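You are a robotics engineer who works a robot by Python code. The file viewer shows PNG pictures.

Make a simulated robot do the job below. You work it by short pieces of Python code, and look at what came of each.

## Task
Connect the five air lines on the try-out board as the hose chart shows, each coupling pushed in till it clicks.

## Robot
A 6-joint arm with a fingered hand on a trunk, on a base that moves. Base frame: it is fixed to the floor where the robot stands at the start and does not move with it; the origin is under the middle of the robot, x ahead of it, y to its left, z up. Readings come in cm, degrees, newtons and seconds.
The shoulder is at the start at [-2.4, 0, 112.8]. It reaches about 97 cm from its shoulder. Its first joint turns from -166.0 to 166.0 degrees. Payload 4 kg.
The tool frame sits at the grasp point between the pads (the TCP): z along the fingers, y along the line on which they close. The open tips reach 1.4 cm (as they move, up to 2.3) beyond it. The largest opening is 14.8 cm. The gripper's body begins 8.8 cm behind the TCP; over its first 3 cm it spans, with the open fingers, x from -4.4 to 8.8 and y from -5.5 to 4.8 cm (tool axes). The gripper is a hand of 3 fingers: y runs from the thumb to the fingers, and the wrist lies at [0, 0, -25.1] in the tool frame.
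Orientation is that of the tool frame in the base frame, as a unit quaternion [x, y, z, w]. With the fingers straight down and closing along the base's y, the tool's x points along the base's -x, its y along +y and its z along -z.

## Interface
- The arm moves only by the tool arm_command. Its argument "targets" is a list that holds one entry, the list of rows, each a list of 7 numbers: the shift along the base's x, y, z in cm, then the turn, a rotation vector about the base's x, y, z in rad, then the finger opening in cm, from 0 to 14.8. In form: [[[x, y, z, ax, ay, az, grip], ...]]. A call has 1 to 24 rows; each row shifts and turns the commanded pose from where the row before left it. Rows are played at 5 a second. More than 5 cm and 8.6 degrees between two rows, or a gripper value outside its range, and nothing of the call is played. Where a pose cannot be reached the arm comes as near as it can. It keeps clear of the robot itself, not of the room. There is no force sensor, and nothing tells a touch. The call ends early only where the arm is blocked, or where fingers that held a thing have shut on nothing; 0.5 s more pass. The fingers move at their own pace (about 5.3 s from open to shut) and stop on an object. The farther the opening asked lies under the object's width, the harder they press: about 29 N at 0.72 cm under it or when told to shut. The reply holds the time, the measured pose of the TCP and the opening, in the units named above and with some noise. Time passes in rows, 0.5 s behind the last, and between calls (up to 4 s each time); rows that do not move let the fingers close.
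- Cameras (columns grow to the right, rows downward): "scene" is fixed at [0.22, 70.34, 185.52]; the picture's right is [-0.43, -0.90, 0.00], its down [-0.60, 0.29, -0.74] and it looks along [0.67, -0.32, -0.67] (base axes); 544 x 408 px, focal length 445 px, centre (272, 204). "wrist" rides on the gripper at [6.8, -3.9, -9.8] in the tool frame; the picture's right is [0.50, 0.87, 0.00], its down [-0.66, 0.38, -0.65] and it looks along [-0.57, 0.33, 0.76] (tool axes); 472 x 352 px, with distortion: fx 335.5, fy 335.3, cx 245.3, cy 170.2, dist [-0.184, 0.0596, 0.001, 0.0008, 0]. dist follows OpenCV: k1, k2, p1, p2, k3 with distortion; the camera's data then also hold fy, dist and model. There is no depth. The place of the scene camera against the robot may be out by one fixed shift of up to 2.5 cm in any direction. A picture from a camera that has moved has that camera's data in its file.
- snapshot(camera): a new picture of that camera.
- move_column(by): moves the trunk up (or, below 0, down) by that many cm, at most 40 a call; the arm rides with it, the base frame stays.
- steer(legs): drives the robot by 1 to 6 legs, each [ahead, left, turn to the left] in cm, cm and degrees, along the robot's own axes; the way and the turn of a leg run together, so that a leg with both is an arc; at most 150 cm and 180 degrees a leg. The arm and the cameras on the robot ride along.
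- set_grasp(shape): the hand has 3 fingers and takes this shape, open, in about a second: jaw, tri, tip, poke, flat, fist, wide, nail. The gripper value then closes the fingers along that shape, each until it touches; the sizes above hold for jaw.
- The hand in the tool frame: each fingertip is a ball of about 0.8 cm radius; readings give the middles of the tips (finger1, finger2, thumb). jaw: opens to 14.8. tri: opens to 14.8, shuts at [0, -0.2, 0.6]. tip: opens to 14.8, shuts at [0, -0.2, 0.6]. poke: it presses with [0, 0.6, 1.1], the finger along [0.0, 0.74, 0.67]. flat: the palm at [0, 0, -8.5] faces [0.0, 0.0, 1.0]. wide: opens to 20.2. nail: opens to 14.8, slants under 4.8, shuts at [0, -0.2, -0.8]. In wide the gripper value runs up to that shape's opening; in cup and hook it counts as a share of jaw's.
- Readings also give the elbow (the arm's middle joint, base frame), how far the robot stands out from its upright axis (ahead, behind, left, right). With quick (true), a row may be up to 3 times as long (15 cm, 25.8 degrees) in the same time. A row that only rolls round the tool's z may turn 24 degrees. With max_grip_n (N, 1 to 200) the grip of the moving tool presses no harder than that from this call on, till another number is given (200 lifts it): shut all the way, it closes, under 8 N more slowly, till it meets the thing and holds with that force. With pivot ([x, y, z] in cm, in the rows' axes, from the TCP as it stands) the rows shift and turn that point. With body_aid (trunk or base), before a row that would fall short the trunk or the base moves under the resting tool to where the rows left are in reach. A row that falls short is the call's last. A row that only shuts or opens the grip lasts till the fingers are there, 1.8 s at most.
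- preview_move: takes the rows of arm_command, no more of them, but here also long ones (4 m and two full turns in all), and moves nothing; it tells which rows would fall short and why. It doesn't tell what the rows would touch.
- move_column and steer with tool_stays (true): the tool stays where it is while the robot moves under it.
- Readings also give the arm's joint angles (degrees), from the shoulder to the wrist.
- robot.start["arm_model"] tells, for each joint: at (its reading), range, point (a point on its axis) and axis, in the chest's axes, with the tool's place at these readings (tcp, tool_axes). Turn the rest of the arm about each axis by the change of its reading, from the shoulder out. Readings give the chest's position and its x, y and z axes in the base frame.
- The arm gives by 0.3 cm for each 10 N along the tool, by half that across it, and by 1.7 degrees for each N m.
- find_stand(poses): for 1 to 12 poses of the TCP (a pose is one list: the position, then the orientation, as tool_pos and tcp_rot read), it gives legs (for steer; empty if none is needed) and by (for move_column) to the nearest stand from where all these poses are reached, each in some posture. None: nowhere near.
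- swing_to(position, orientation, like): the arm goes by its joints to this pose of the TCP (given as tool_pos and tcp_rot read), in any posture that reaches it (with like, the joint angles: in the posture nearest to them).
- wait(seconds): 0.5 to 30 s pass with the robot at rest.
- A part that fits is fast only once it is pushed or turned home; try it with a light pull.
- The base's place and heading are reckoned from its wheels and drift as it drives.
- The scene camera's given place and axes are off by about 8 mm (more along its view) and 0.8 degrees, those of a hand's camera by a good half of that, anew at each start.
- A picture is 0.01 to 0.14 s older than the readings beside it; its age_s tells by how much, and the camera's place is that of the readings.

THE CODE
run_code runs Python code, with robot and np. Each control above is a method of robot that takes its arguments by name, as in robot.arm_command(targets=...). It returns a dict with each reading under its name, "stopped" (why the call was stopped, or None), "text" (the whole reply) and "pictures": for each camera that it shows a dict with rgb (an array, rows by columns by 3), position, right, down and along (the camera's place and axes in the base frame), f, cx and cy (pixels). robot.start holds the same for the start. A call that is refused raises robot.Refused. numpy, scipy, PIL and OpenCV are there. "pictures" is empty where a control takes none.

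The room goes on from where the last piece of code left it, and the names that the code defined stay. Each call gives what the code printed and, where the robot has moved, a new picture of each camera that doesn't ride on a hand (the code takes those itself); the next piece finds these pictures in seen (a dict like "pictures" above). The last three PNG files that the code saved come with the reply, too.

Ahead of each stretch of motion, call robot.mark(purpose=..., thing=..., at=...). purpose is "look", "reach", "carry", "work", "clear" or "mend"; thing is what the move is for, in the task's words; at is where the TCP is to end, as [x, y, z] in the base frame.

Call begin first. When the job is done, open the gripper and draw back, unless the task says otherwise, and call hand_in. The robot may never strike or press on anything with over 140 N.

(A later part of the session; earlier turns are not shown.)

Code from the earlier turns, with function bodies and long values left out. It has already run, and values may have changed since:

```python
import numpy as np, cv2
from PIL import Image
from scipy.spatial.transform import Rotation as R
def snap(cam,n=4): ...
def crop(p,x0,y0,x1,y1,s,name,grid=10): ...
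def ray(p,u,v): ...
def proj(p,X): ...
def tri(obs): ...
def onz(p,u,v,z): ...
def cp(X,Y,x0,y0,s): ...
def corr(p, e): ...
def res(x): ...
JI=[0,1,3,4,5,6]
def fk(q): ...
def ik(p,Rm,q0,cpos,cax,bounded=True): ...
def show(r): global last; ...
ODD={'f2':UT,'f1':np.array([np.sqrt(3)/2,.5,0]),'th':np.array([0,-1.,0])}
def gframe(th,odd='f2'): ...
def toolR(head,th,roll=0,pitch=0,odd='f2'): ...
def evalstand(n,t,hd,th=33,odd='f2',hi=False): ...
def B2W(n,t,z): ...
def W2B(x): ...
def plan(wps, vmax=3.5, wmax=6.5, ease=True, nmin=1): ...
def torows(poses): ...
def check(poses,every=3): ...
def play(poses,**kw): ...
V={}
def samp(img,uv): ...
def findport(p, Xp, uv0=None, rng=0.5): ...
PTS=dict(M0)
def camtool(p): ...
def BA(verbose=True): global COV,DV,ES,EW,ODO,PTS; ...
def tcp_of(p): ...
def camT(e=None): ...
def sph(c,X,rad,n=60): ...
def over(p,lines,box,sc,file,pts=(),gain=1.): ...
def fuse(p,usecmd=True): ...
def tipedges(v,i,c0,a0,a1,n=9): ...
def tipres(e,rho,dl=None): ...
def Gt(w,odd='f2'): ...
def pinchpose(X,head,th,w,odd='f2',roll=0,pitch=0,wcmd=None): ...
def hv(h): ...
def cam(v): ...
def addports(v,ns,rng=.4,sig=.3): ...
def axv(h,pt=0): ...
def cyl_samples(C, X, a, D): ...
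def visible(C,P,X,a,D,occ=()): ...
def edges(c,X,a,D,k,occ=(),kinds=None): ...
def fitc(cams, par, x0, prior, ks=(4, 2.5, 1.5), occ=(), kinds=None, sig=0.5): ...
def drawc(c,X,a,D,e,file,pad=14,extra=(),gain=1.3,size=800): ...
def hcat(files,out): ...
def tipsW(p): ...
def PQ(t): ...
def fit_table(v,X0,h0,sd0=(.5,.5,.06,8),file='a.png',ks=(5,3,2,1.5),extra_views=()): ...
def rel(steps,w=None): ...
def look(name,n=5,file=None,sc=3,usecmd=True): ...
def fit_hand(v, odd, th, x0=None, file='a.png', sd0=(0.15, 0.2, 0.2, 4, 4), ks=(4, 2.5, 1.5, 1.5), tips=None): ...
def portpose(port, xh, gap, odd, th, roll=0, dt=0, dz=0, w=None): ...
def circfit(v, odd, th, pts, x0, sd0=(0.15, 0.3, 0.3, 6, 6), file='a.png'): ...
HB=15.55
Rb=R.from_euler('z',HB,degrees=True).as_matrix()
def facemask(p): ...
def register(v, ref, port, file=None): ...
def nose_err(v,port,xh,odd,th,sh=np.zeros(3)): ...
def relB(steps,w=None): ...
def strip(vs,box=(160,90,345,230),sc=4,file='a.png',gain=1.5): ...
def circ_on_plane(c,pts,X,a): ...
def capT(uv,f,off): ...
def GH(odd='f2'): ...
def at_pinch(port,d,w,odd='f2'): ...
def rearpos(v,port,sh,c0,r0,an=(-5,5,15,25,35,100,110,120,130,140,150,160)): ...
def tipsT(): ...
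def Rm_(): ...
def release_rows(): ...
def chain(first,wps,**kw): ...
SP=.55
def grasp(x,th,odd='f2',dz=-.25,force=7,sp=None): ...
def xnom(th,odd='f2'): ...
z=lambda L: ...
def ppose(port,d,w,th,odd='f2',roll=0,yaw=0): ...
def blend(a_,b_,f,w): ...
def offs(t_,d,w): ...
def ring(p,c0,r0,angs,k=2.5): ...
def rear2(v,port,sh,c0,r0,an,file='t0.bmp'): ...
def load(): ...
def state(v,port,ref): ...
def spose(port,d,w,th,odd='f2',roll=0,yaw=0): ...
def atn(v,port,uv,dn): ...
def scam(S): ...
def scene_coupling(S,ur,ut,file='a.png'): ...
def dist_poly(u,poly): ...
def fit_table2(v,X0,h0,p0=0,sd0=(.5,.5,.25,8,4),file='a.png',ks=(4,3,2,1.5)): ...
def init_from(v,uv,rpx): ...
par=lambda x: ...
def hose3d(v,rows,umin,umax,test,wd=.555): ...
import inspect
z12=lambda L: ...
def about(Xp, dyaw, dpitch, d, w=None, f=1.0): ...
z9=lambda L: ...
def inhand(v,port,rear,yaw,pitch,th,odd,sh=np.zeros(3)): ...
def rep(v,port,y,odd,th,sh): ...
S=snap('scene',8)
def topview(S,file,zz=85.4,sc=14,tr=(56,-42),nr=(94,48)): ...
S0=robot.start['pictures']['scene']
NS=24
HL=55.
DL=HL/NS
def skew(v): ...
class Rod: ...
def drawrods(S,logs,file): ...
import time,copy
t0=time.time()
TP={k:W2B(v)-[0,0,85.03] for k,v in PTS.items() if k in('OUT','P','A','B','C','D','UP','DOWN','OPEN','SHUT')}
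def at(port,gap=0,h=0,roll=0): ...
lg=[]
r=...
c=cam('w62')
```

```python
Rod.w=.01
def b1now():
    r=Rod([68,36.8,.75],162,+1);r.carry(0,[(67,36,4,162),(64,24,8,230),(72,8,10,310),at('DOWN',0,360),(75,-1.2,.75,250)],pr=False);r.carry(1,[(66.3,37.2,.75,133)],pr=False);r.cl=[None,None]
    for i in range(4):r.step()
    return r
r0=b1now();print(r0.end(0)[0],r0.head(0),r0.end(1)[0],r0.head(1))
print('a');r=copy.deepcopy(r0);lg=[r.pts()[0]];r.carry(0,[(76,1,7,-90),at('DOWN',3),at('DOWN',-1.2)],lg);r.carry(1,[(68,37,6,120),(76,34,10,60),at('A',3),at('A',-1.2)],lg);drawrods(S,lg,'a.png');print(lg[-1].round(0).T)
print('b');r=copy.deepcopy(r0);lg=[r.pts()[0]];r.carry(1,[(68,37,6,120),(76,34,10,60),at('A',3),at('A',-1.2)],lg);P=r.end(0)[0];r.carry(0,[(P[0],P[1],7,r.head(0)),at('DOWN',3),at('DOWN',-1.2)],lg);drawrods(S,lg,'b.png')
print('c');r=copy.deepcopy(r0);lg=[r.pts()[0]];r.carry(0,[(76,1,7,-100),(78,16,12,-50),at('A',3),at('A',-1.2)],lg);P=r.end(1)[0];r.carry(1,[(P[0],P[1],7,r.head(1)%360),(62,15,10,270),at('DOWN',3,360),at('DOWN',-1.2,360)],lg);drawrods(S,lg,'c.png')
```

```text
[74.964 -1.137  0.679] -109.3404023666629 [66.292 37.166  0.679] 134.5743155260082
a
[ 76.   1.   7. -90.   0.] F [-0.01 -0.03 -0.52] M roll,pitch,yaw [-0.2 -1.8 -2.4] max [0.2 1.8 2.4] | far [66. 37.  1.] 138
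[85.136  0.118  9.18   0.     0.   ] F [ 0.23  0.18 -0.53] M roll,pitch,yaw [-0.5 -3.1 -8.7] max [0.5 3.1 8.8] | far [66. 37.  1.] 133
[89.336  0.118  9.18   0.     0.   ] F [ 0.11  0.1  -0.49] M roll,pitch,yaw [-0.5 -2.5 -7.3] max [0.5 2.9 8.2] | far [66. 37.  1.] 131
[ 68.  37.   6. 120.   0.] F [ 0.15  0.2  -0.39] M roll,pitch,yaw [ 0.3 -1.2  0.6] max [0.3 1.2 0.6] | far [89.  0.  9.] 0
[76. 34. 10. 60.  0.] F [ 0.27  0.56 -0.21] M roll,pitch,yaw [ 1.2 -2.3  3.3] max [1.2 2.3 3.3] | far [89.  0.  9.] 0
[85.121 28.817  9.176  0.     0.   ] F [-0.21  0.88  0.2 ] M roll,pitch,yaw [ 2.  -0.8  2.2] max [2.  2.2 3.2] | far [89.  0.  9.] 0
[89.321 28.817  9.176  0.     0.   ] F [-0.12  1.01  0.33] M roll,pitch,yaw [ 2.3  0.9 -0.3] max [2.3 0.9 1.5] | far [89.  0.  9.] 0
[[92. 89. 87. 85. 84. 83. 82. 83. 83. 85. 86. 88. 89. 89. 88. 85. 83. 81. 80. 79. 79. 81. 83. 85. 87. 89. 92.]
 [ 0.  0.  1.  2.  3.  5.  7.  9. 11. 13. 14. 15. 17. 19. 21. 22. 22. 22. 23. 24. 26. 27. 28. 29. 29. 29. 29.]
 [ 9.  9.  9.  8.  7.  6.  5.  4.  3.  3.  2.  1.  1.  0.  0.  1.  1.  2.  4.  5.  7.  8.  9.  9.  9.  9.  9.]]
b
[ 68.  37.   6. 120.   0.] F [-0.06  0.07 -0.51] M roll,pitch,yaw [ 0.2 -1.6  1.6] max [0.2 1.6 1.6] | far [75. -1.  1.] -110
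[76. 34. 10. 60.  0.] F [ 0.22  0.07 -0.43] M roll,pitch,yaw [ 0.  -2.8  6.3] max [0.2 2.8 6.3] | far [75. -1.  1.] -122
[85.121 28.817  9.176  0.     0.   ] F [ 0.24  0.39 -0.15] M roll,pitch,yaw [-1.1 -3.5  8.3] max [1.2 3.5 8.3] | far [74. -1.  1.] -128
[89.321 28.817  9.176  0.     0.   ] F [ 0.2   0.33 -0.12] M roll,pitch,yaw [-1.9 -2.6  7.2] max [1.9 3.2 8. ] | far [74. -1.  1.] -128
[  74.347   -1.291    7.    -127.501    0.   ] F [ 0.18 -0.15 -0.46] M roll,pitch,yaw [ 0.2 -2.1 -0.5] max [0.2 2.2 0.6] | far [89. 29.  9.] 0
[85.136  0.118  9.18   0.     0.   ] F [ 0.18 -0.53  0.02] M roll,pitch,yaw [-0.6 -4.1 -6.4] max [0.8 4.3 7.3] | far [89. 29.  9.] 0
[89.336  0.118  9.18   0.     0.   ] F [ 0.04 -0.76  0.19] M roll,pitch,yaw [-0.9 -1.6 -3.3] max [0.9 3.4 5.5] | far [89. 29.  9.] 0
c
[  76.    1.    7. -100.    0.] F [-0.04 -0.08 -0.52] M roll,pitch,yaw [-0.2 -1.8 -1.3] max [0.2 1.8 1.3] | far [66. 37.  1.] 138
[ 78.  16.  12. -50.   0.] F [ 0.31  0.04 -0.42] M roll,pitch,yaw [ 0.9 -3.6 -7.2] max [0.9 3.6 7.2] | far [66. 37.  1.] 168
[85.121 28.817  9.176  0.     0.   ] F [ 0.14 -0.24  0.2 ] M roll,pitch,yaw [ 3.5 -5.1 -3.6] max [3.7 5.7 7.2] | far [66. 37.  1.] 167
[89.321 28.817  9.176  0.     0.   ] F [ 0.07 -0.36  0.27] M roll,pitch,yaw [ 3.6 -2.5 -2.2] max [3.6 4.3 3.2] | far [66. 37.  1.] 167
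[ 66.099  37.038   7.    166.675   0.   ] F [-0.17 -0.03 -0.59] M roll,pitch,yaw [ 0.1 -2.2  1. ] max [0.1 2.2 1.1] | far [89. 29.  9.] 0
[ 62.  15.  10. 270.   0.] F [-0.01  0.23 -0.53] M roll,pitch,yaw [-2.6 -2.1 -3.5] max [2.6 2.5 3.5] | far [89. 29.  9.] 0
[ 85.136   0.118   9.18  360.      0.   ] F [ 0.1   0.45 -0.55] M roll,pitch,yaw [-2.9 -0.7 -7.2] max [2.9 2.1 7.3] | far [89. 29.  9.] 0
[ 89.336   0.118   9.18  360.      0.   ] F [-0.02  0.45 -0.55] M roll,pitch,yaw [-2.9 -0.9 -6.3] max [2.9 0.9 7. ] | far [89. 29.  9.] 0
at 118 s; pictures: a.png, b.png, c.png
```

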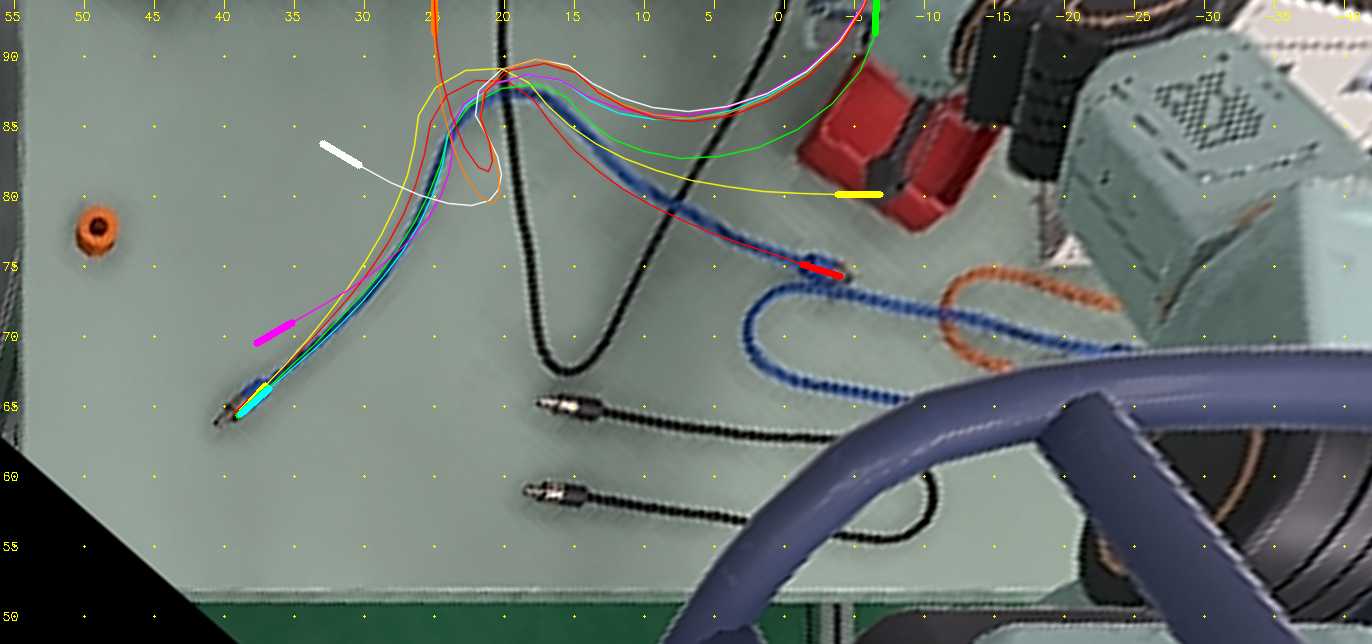

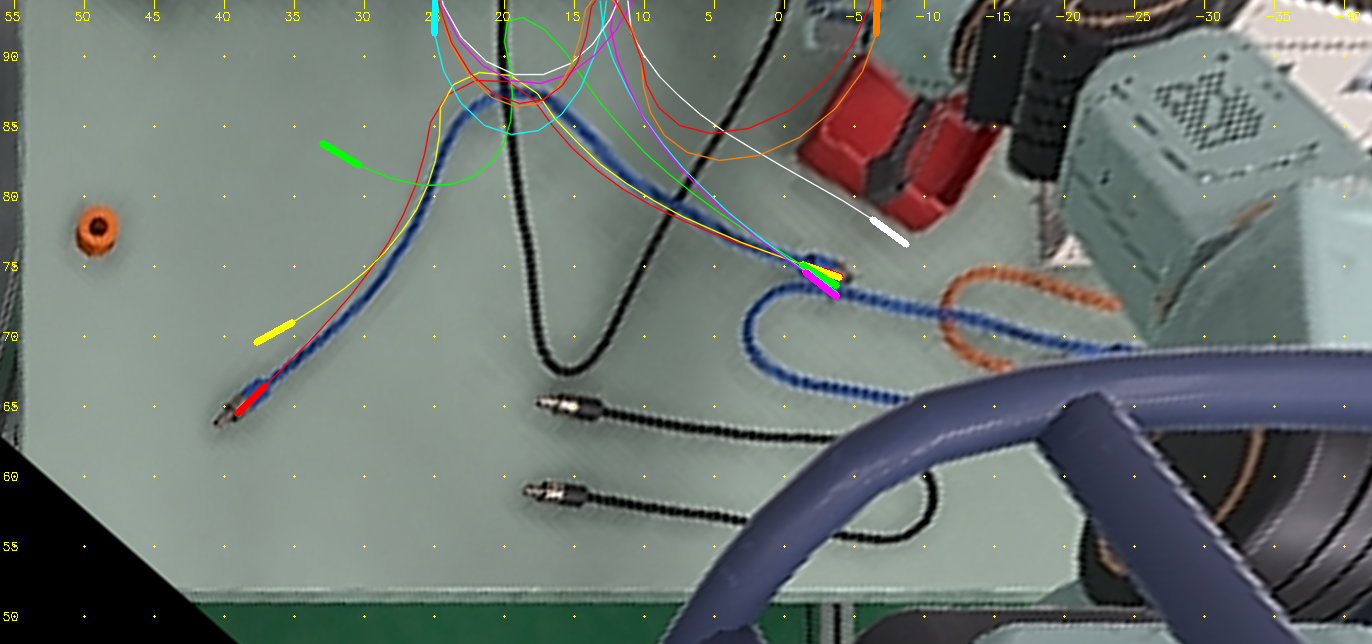

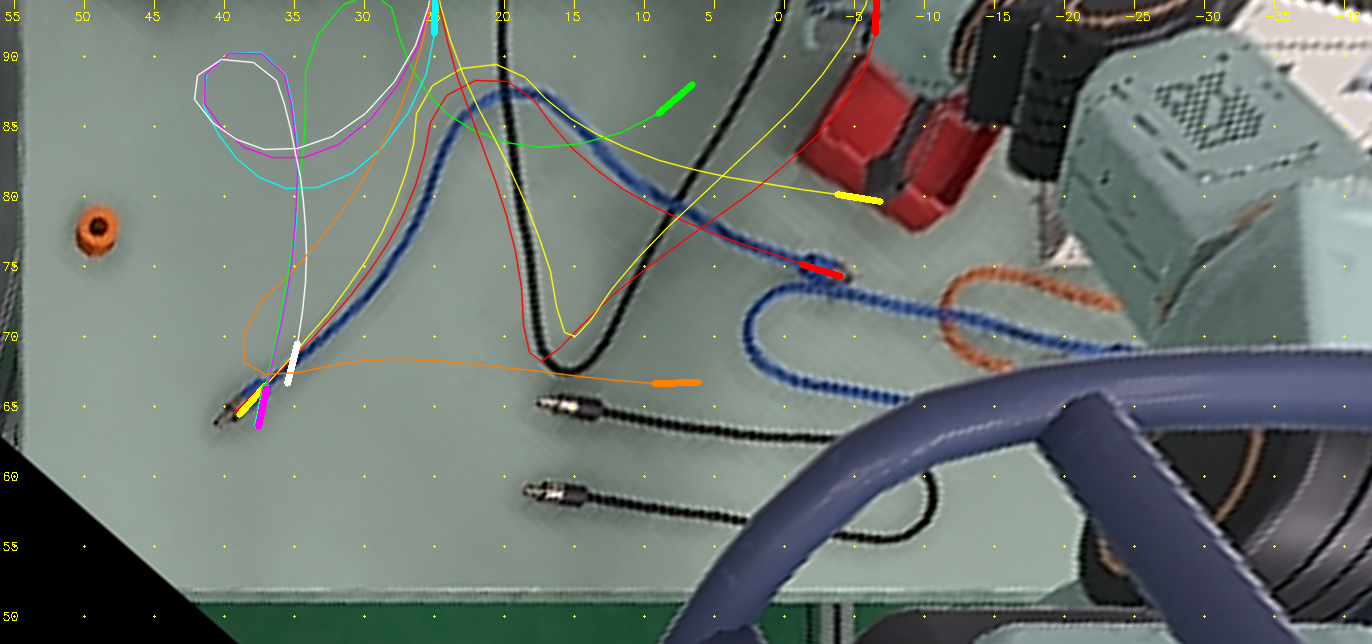

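```python
def grid(rows,box=(200,90,300,180),sc=4,file='a.png',gain=1.8):
    ims=[]
    for vs in rows:
        strip(vs,box,sc,'tt.bmp',gain);ims.append(np.array(Image.open('tt.bmp')))
    Image.fromarray(np.vstack(ims)).save(file)
grid([['w11','w12','w13','w14'],['w23','w24','w26','w27'],['w45','w46','w47','w48'],['w56','w57','w58','w59']])
grid([['w15','w17','w19','w21'],['w28','w29','w32','w33'],['w7','w10','w49','w30']],file='b.png')
```

```text
at 118 s; pictures: a.png, b.png
```

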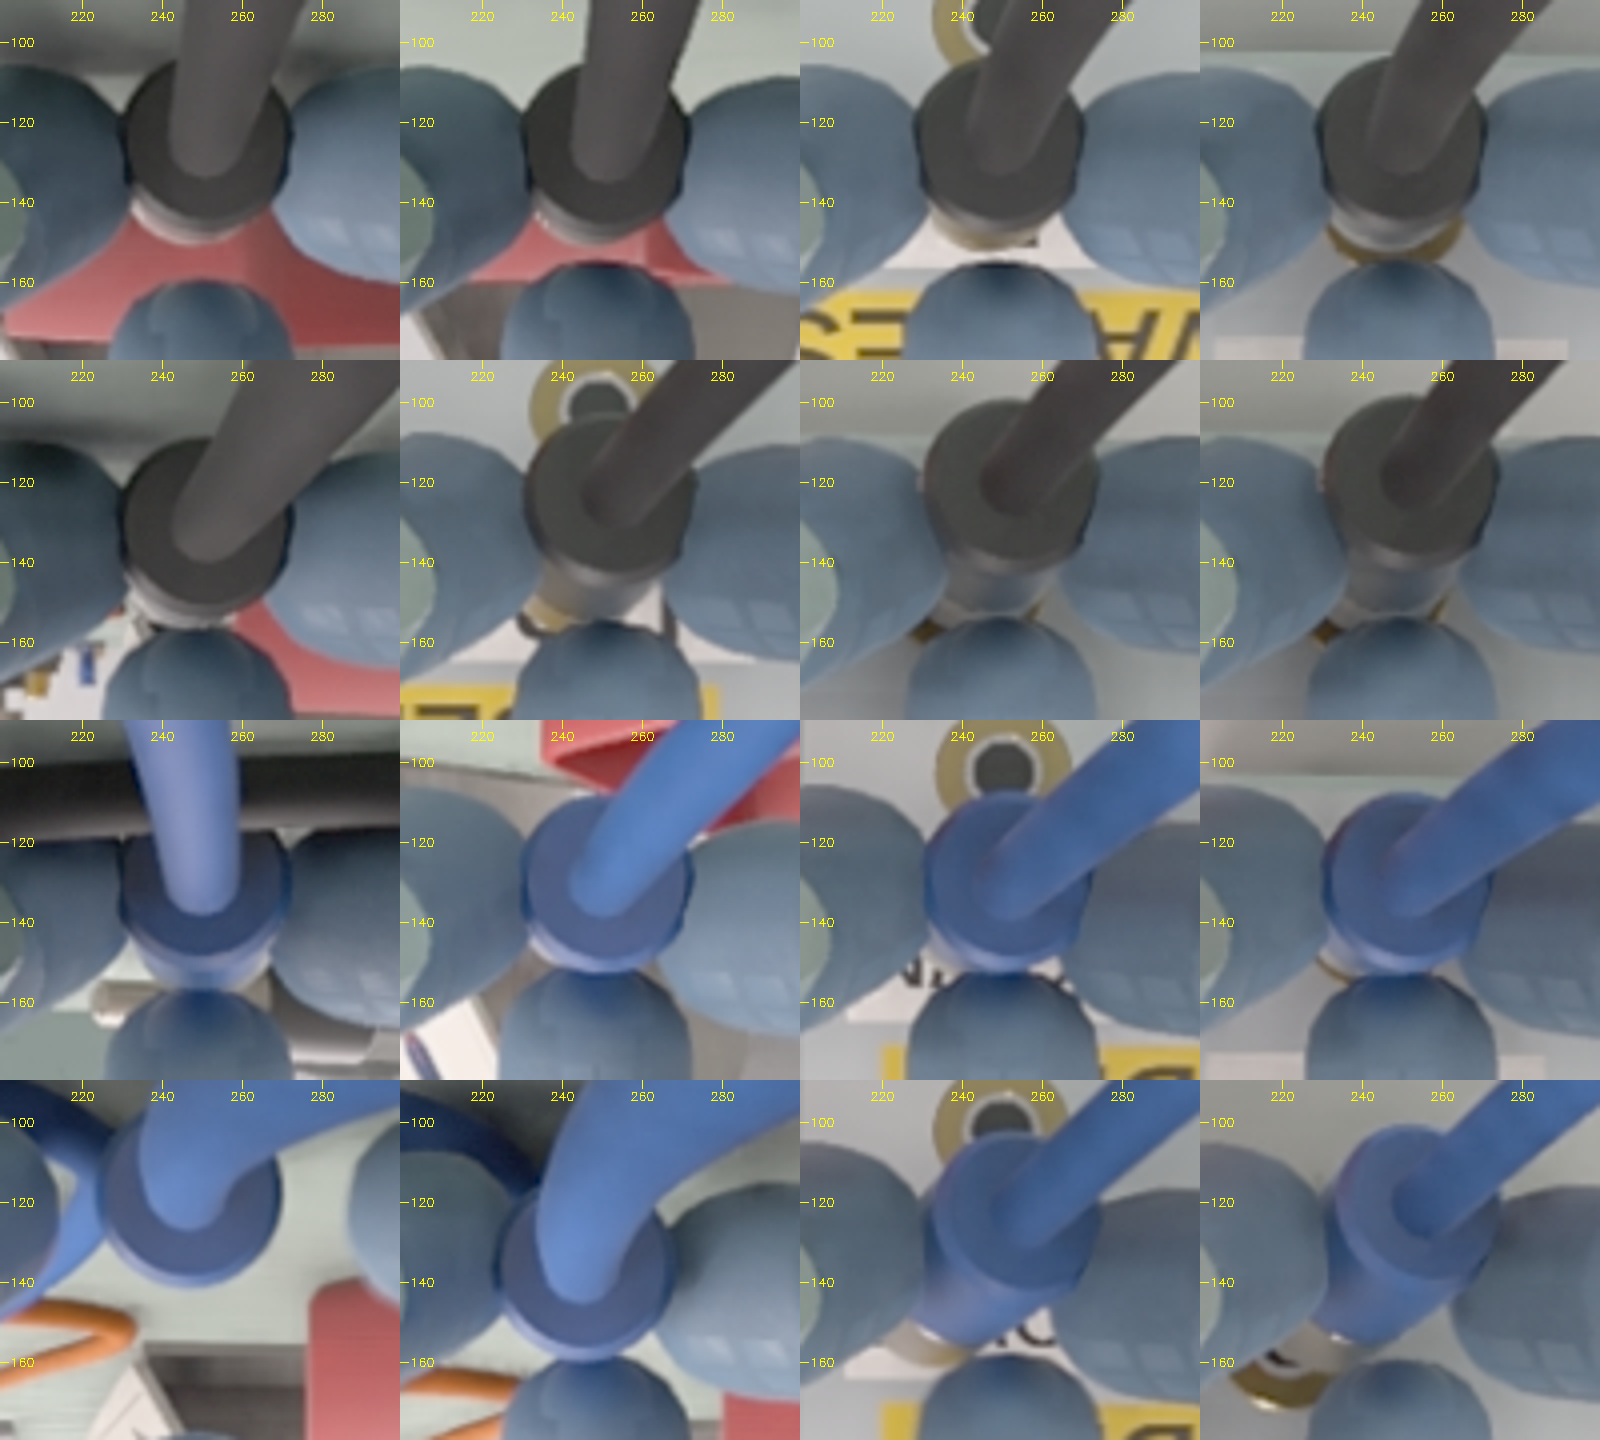

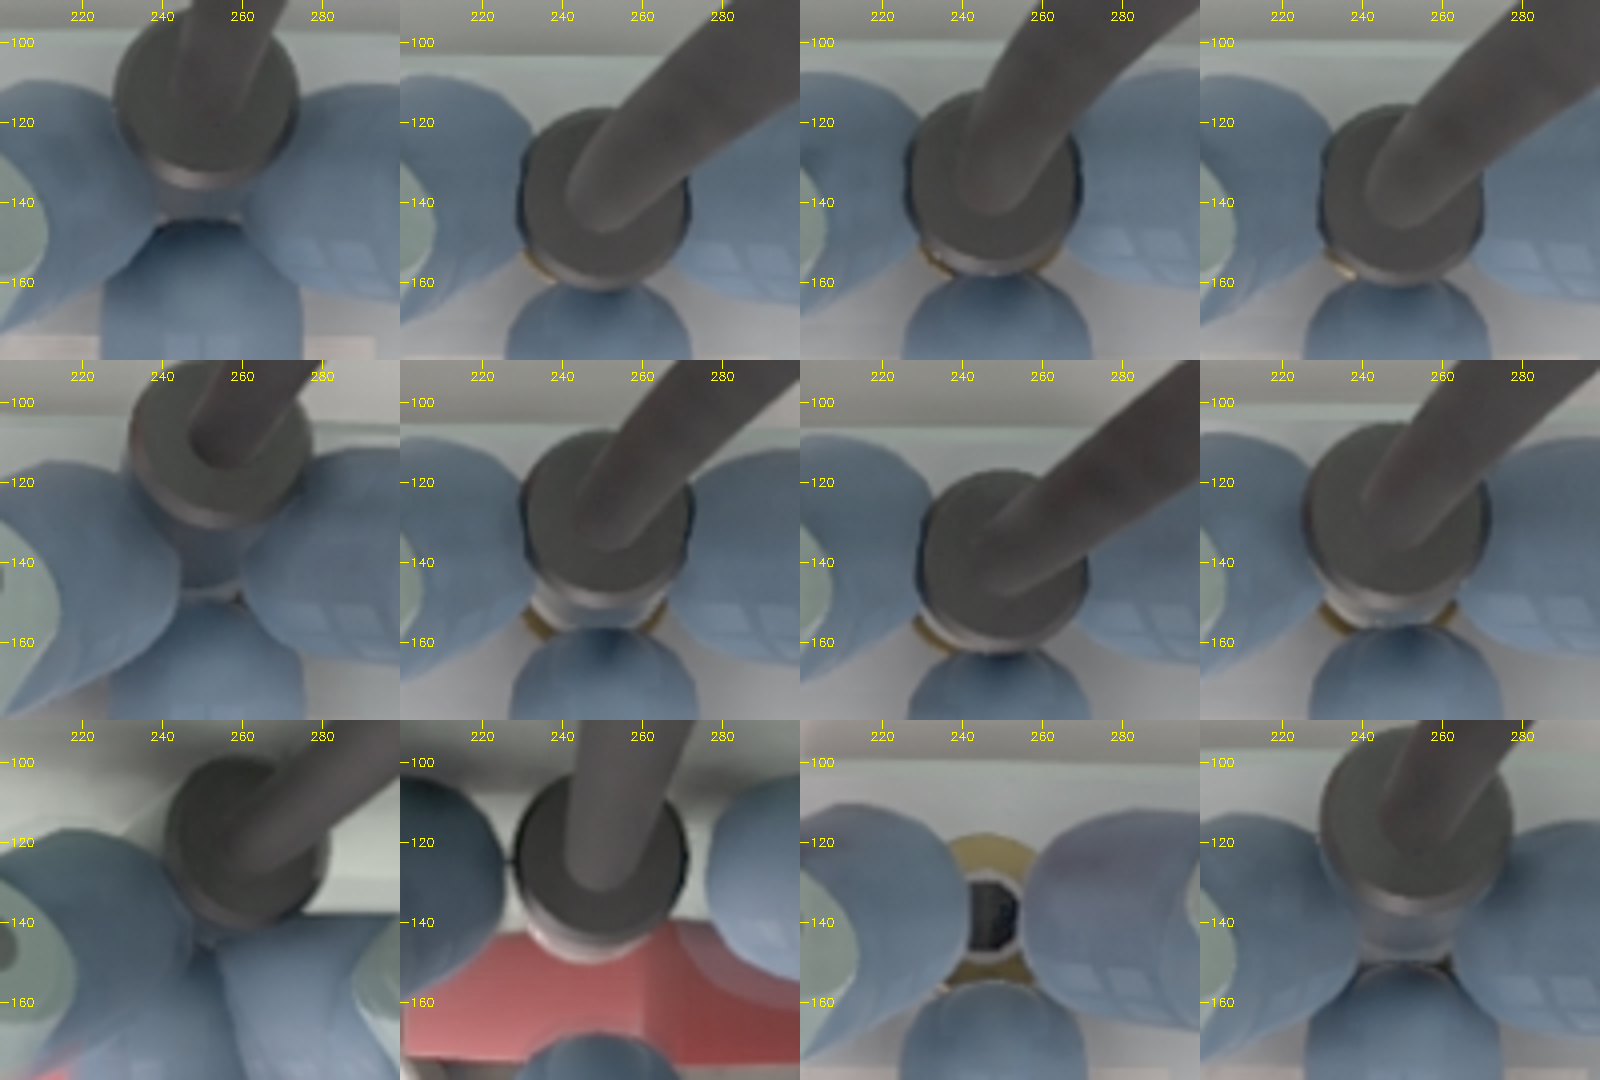

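```python
crop(S,315,228,355,262,24,'a.png',5)
print([ (j['range']) for j in robot.start['arm_model']['joints']] if 'joints' in robot.start['arm_model'] else robot.start['arm_model'])
print(last["joints allow a turn about the tool's z of"],SP,ODD)
q=np.array(last['joint angles'])[JI];cpos=np.array(last['chest position']);cax=np.array(last['chest axes'])
for odd,q0 in(('f1',[20,30,90,-60,60,150]),('f2',[20,30,90,-60,60,50]),('f1',[20,30,90,60,60,50])):
    P,Rm,_=pinchpose(Rb@[74.8,-1.8,85.6],HB-110,50,1.9,odd);print(odd,ik(P,Rm,np.array(q0,float),cpos,cax))
print(V['w57']['read']['joint angles'],V['w45']['read']['joint angles'])
```

```text
{'at': [-52.53, -5.24, 0.0, 76.19, -6.11, 104.42, -39.24], 'range': [[-164.0, 164.0], [-84.0, 118.0], [0.0, 0.0], [2.0, 147.0], [-164.0, 164.0], [-115.0, 115.0], [-172.0, 172.0]], 'point': [[3.0, 0.0, -16.75], [3.0, 0.0, 0.0], [2.38, -0.81, 11.19], [3.22, 0.29, 37.63], [8.83, 7.6, 44.83], [22.34, 25.23, 52.5], [23.25, 25.23, 45.56]], 'axis': [[0.0, 0.0, -1.0], [-0.7937, 0.6084, 0.0], [0.0, 0.0, 0.0], [-0.7937, 0.6084, 0.0], [0.575, 0.7502, 0.3264], [-0.768, 0.6325, -0.1006], [0.1298, -0.0001, -0.9915]], 'slides': [False, False, False, False, False, False, False], 'tcp': [25.6, 25.23, 27.65], 'tool_axes': [[-0.9915, -0.0001, -0.1298], [-0.0001, 1.0, -0.0001], [0.1298, -0.0001, -0.9915]]}
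[300.0, -50.0] 0.55 {'f2': array([-0.866,  0.5  ,  0.   ]), 'f1': array([0.866, 0.5  , 0.   ]), 'th': array([ 0., -1.,  0.])}
f1 (array([ -0.845,  43.657,  60.116, -40.099,  91.443, 172.   ]), np.float64(4.779398711536939))
f2 (array([ -3.453,  38.91 ,  72.991, -45.624,  84.315,  70.068]), np.float64(1.4569327491471559e-10))
f1 (array([ -0.845,  43.657,  60.116, -40.099,  91.443, 172.   ]), np.float64(4.779398712309826))
[-5.6, 24.3, 0.0, 94.9, -50.2, 61.0, 60.2] [-8.9, 41.8, 0.0, 62.8, -3.4, 106.8, 117.8]
at 118 s; pictures: a.png
```

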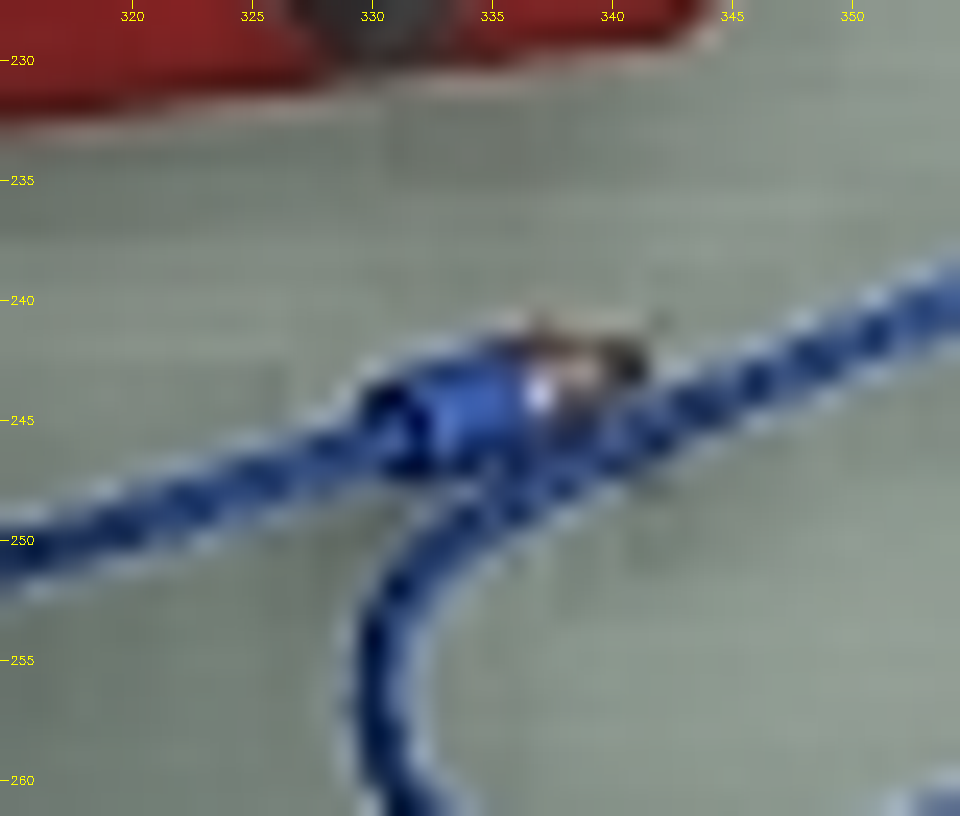

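```python
xb=scene_coupling(S,(331.2,245.3),(341.3,242.6))
TH=43;hc=xb[3];G=xb[:3]+hv(hc)*SP
pre=pinchpose(G-hv(hc)*3.+[0,0,3.5],hc,TH,3.4)
wps=[pinchpose(Rb@[85.5,.2,95.2],HB-15,42,3.3),pinchpose(Rb@[78.5,.8,94],HB-70,42,3.4),pre]
path=plan(wps,wmax=8);check(path,2)
```

```text
[75.133 -1.109 85.78 ] -96.8 3.26
0 tcp [88.3  0.2 95.5] cam [75.8  1.4 96.4] wr [ 69.9   1.9 112.6] q [  13.   17.   96.   42.   11. -104.] e 0.0 dq 23
1 tcp [86.6  0.1 96.3] cam [74.5  2.7 98. ] wr [ 69.7   3.6 114.5] q [ 11.  15.  96.   4.  14. -62.] e 0.0 dq 43
2 tcp [85.3  0.1 96.5] cam [73.6  4.1 98.5] wr [ 69.4   5.5 115.1] q [  9.  14.  97. -19.  17. -33.] e 0.0 dq 28
3 tcp [84.1  0.1 96.4] cam [73.   5.6 98.4] wr [ 69.1   7.5 115.1] q [  6.  13.  98. -36.  21.  -9.] e 0.0 dq 24
5 tcp [81.9  0.1 96.2] cam [72.6  8.3 98.2] wr [ 69.3  11.2 114.8] q [  2.  13.  98. -51.  33.  18.] e 0.0 dq 11
7 tcp [80.1  0.2 95.8] cam [73.2 10.5 97.8] wr [ 70.7  14.2 114.4] q [ -2.  15.  95. -53.  46.  32.] e 0.0 dq 7
9 tcp [78.6  0.3 95.2] cam [74.6 12.  97.3] wr [ 73.2  16.2 113.9] q [ -4.  19.  90. -50.  59.  42.] e 0.0 dq 6
11 tcp [77.4  0.4 94.1] cam [76.6 12.8 96. ] wr [ 76.3  17.3 112.6] q [ -5.  24.  83. -47.  70.  51.] e 0.0 dq 6
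13 tcp [76.4  0.6 92.2] cam [78.8 12.7 94.1] wr [ 79.7  17.3 110.7] q [ -5.  31.  74. -42.  81.  60.] e 0.0 dq 5
15 tcp [75.9  0.7 90.6] cam [80.6 12.2 92.4] wr [ 82.4  16.5 108.9] q [ -4.  36.  67. -39.  88.  66.] e 0.0 dq 3
at 118 s; pictures: none, as the robot has not moved
```

```python
robot.mark(purpose='mend',thing='fallen blue coupling',at=[float(v) for v in pinchpose(G,hc,TH,1.9)[0]])
wps=[pinchpose(Rb@[87,.2,94.6],HB-3,39,3.3),pinchpose(Rb@[84,.2,95],HB-25,36,3.3),pinchpose(Rb@[78.5,.8,94],HB-70,40,3.4),pre]
path=plan(wps,wmax=8);check(path,3);play(path)
look('w64',file='a.png')
```

```text
0 tcp [88.5  0.3 95.4] cam [76.   0.8 96.8] wr [ 70.7   1.  113.2] q [  14.   18.   93.   39.   16. -104.] e 0.0 dq 24
1 tcp [87.3  0.1 95.9] cam [75.1  1.2 98.6] wr [ 71.6   1.5 115.5] q [ 13.  18.  90.  18.  23. -81.] e 0.0 dq 23
2 tcp [86.2  0.  96.1] cam [74.3  2.8 99.1] wr [ 71.2   3.4 116. ] q [ 11.  16.  91.   2.  23. -58.] e 0.0 dq 23
3 tcp [85.1 -0.1 96.2] cam [73.8  4.3 99.4] wr [ 71.1   5.2 116.3] q [  9.  15.  92. -13.  26. -38.] e 0.0 dq 21
5 tcp [82.9 -0.  96.1] cam [73.2  7.3 99.2] wr [ 70.9   9.1 116.2] q [  4.  14.  93. -35.  33.  -2.] e 0.0 dq 17
8 tcp [79.7  0.2 95.6] cam [73.7 10.9 98.2] wr [ 72.  14. 115.] q [ -2.  16.  92. -47.  50.  30.] e 0.0 dq 9
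11 tcp [77.5  0.4 94.3] cam [76.3 12.7 96.5] wr [ 76.   16.8 113.2] q [ -5.  24.  83. -46.  69.  49.] e 0.0 dq 6
14 tcp [76.   0.6 91.2] cam [80.  12.4 93.1] wr [ 81.4  16.8 109.6] q [ -4.  34.  70. -40.  85.  64.] e 0.0 dq 5
15 tcp [75.9  0.7 90.6] cam [80.6 12.2 92.4] wr [ 82.4  16.5 108.9] q [ -4.  36.  67. -39.  88.  66.] e 0.0 dq 3
stopped None | t 122.2 pos [72.78, 20.85, 90.61] rot [0.833, 0.416, -0.2, 0.304] w 3.36 
 tips [[2.09, 1.16, 0.61], [-2.19, 1.29, 0.67], [-0.03, -2.38, 0.63]] q [-3.7, 36.1, 0.0, 67.2, -38.4, 87.9, 65.7]
 err(board) [-0.17 -0.11  0.04] [ 0.25 -0.19 -0.14]
at 122 s; pictures: scene, a.png
```

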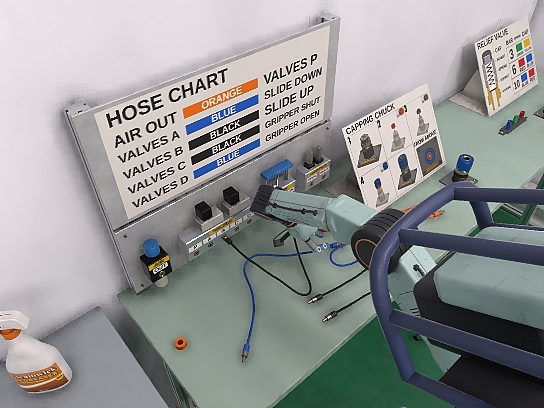

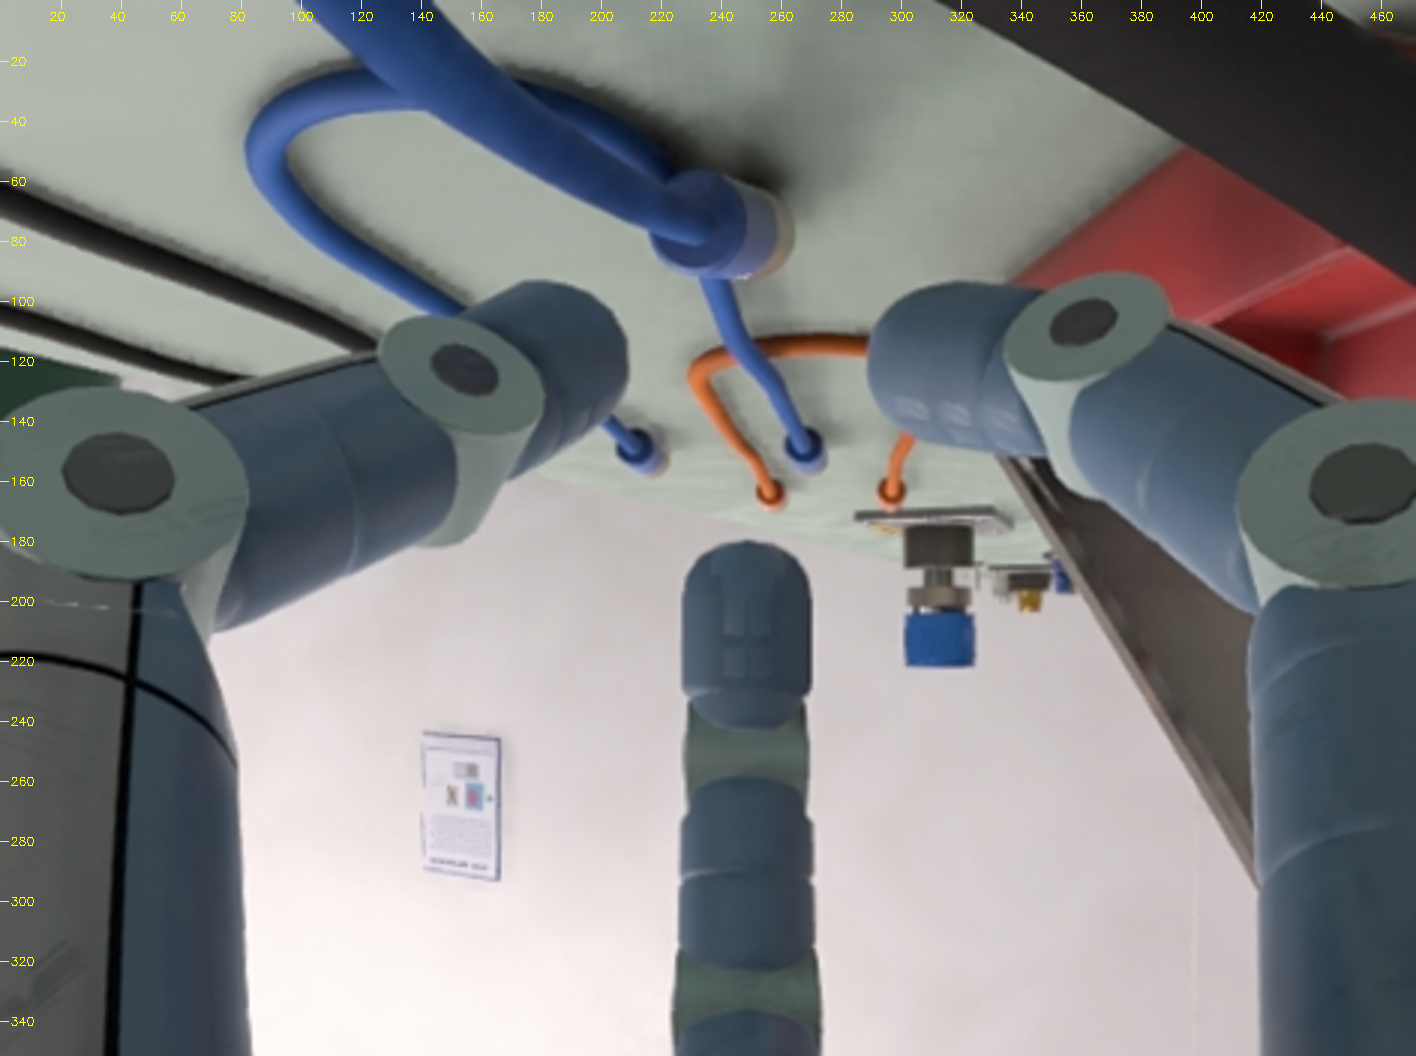

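```python
X0=init_from('w64',(232.5,74),16.8);print(W2B(X0))
x=fit_table2('w64',X0,hc+16,-16,sd0=(.5,.5,.3,8,6),file='a.png')
c=cam('w64')
print('b2',[W2B(onz(c,*u,85.31)).round(1).tolist() for u in[(87,50),(100,33),(140,28),(185,35),(215,53),(236,95)]])
print('tray',[W2B(onz(c,*u,85.03)).round(1).tolist() for u in[(395,48),(337,92)]])
for u,wd in[((133,13),27),((170,42),21),((200,61),16.5),((400,18),57),((460,52),57)]:
    o_,d_=ray(c,*u);L=.555/np.linalg.norm(ray(c,u[0],u[1]+wd/2)[1]-ray(c,u[0],u[1]-wd/2)[1]);print(u,round(L,1),W2B(o_+L*d_))
S=snap('scene',8);crop(S,255,205,365,285,11,'b.png')
```

```text
[74.14  -1.358 86.383]
coupling [74.453 -0.661 86.694] heading,pitch [-79.5 -17.8] sd [0.022 0.08  0.037 0.553 0.313] rms 0.69 n 52
b2 [[68.3, 1.7, 85.3], [70.0, 2.6, 85.3], [71.7, 2.1, 85.3], [73.0, 0.8, 85.3], [73.3, -1.1, 85.3], [71.9, -6.8, 85.3]]
tray [[81.1, -3.9, 85.0], [77.7, -9.2, 85.0]]
(133, 13) 7.8 [75.482  6.587 88.22 ]
(170, 42) 9.5 [75.031  4.594 87.866]
(200, 61) 11.8 [74.547  2.168 87.32 ]
(400, 18) 3.8 [80.368  8.148 90.376]
(460, 52) 3.9 [80.925  7.967 90.73 ]
at 122 s; pictures: a.png, b.png
```

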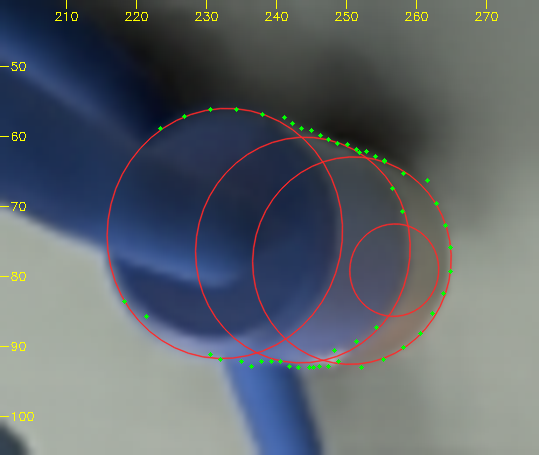

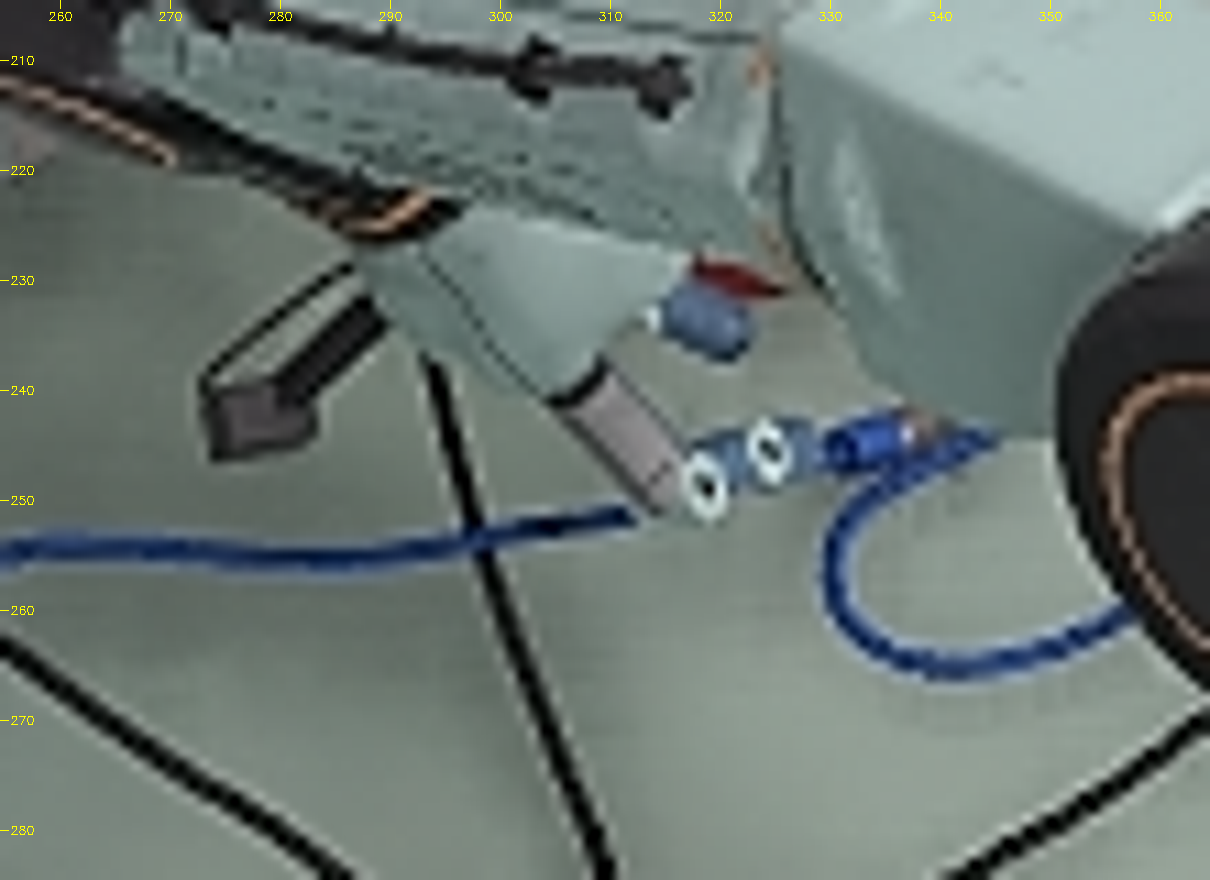

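```python
TH=56
def cpose(x,d,w,th,odd='f2',roll=0):
    # x: rear centre (world), heading, pitch; d: place of the closed pinch in the coupling's axes (along, left, up)
    Rm=toolR(x[3],th,roll,-x[4],odd);A=R.from_euler('ZY',[x[3],-x[4]],degrees=True).as_matrix();return (x[:3]+A@np.array(d,float)-Rm@GH(odd),Rm,w)
path=plan([cpose(x,[-.4,0,1.7],3.3,TH),cpose(x,[.6,0,0],3.1,TH)],vmax=1.6,wmax=7);check(path,2);play(path)
look('w65',file='b.png')
x2=fit_table2('w65',x[:3],x[3],x[4],sd0=(.3,.3,.3,5,5),file='a.png')
```

```text
1 tcp [74.8 -0.4 90.1] cam [77.5 11.6 92.5] wr [ 78.4  15.4 109.2] q [ -3.  30.  79. -40.  76.  61.] e 0.0 dq 8
3 tcp [74.4 -1.4 88.3] cam [75.5 10.8 91.1] wr [ 75.8  14.1 108. ] q [ -2.  27.  87. -42.  67.  58.] e 0.0 dq 3
4 tcp [74.4 -1.5 87.4] cam [75.5 10.7 90.2] wr [ 75.8  13.9 107.1] q [ -1.  27.  87. -43.  66.  59.] e 0.0 dq 1
stopped None | t 123.6 pos [71.83, 18.37, 87.32] rot [0.772, 0.545, -0.14, 0.296] w 3.0 
 tips [[1.97, 1.14, 0.62], [-1.99, 1.17, 0.6], [-0.06, -2.31, 0.65]] q [-1.4, 27.2, 0.0, 87.5, -42.5, 66.1, 58.6]
 err(board) [-0.25 -0.05 -0.05] [-0.01  0.33 -0.14]
coupling [74.45  -0.782 86.668] heading,pitch [-80.2 -18.2] sd [0.012 0.068 0.019 1.946 1.266] rms 0.53 n 25
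at 124 s; pictures: scene, b.png, a.png
```

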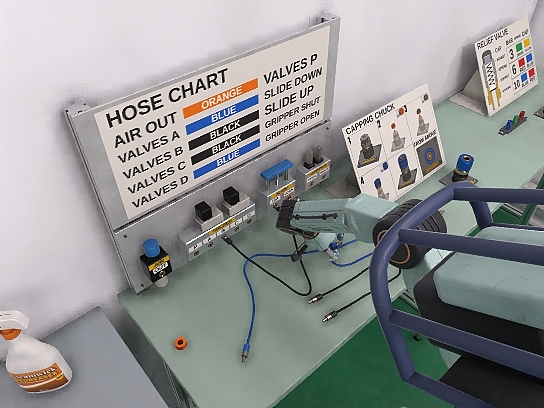

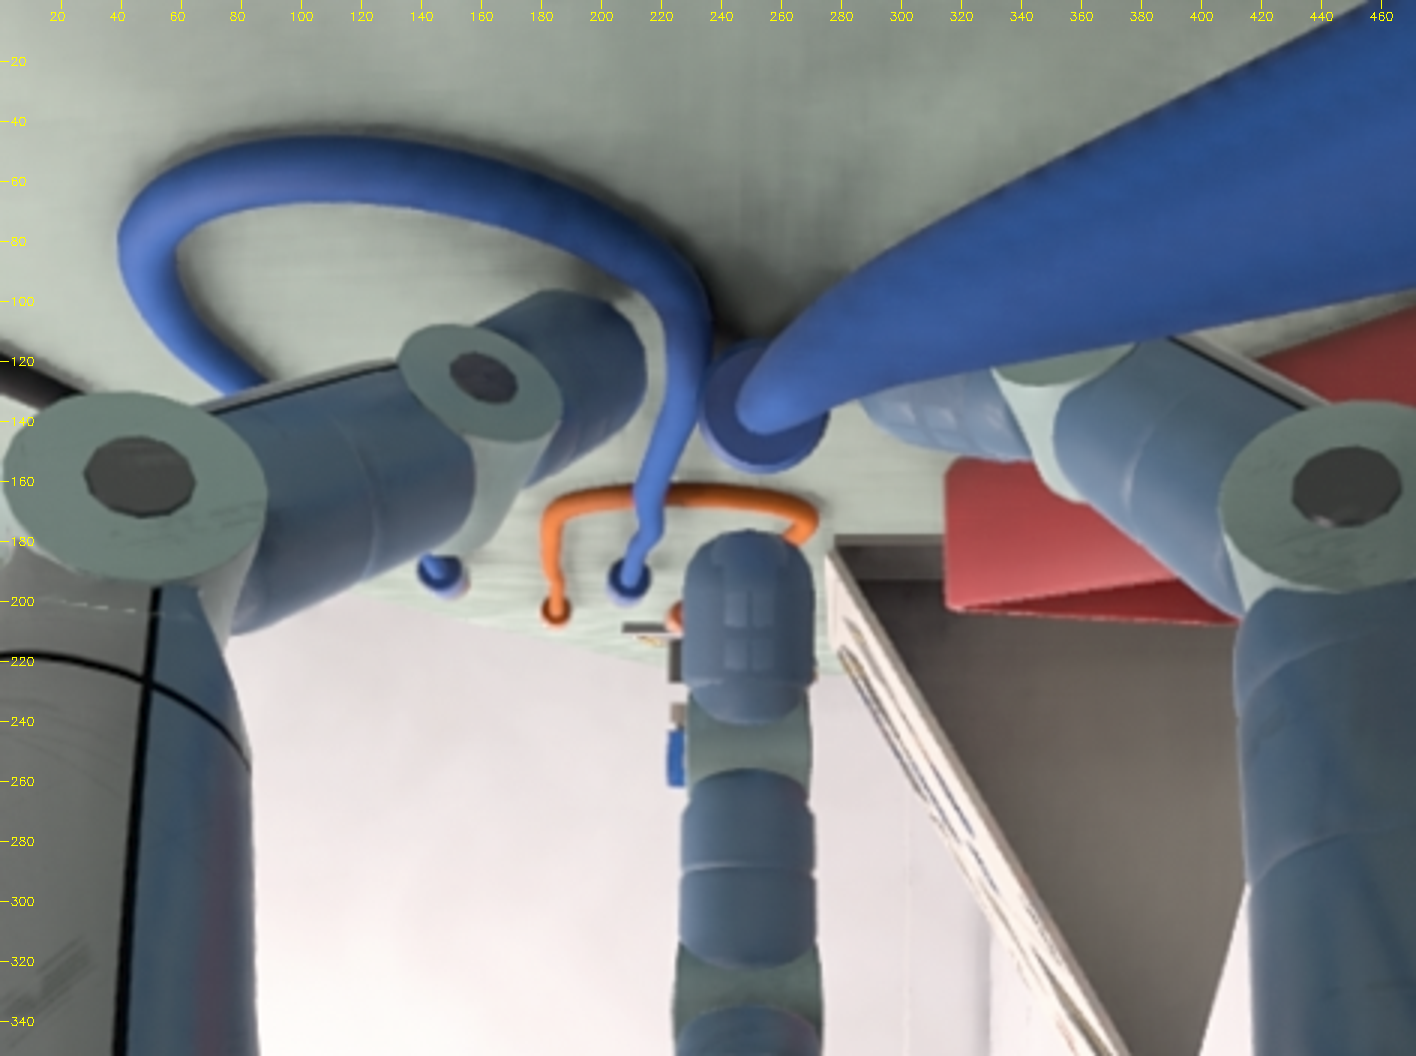

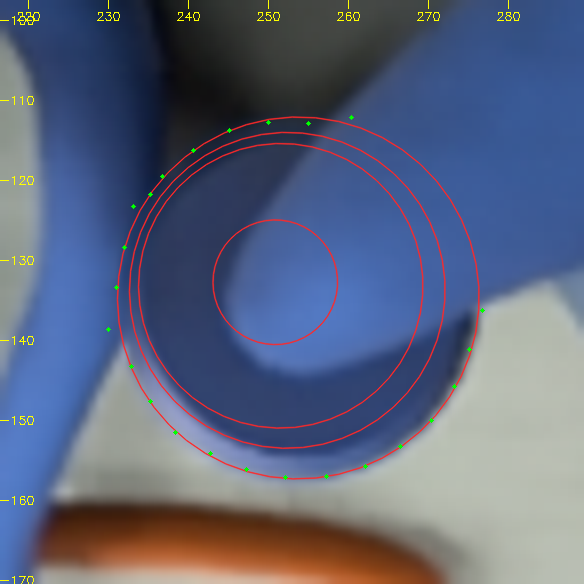

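```python
path=[relB([d_],w_)[0] for d_,w_ in[([.1,.05,-.08],2.6),([.13,.1,-.18],2.1),([.13,.12,-.28],1.2),([.13,.12,-.3],1.2),([.13,.12,-.3],1.2)]]
play(path,max_grip_n=10)
look('w66');strip(['w65','w66'],(180,80,320,200),6)
```

```text
stopped None | t 125.1 pos [72.14, 18.44, 87.12] rot [0.772, 0.545, -0.14, 0.296] w 1.57 
 tips [[1.25, 0.87, 0.43], [-1.03, 0.6, 0.42], [0.04, -1.39, 0.52]] q [-1.5, 27.7, 0.0, 87.0, -42.6, 66.2, 58.8]
 err(board) [-0.06 -0.18  0.05] [-0.01  0.33 -0.14]
at 125 s; pictures: scene, a.png
```

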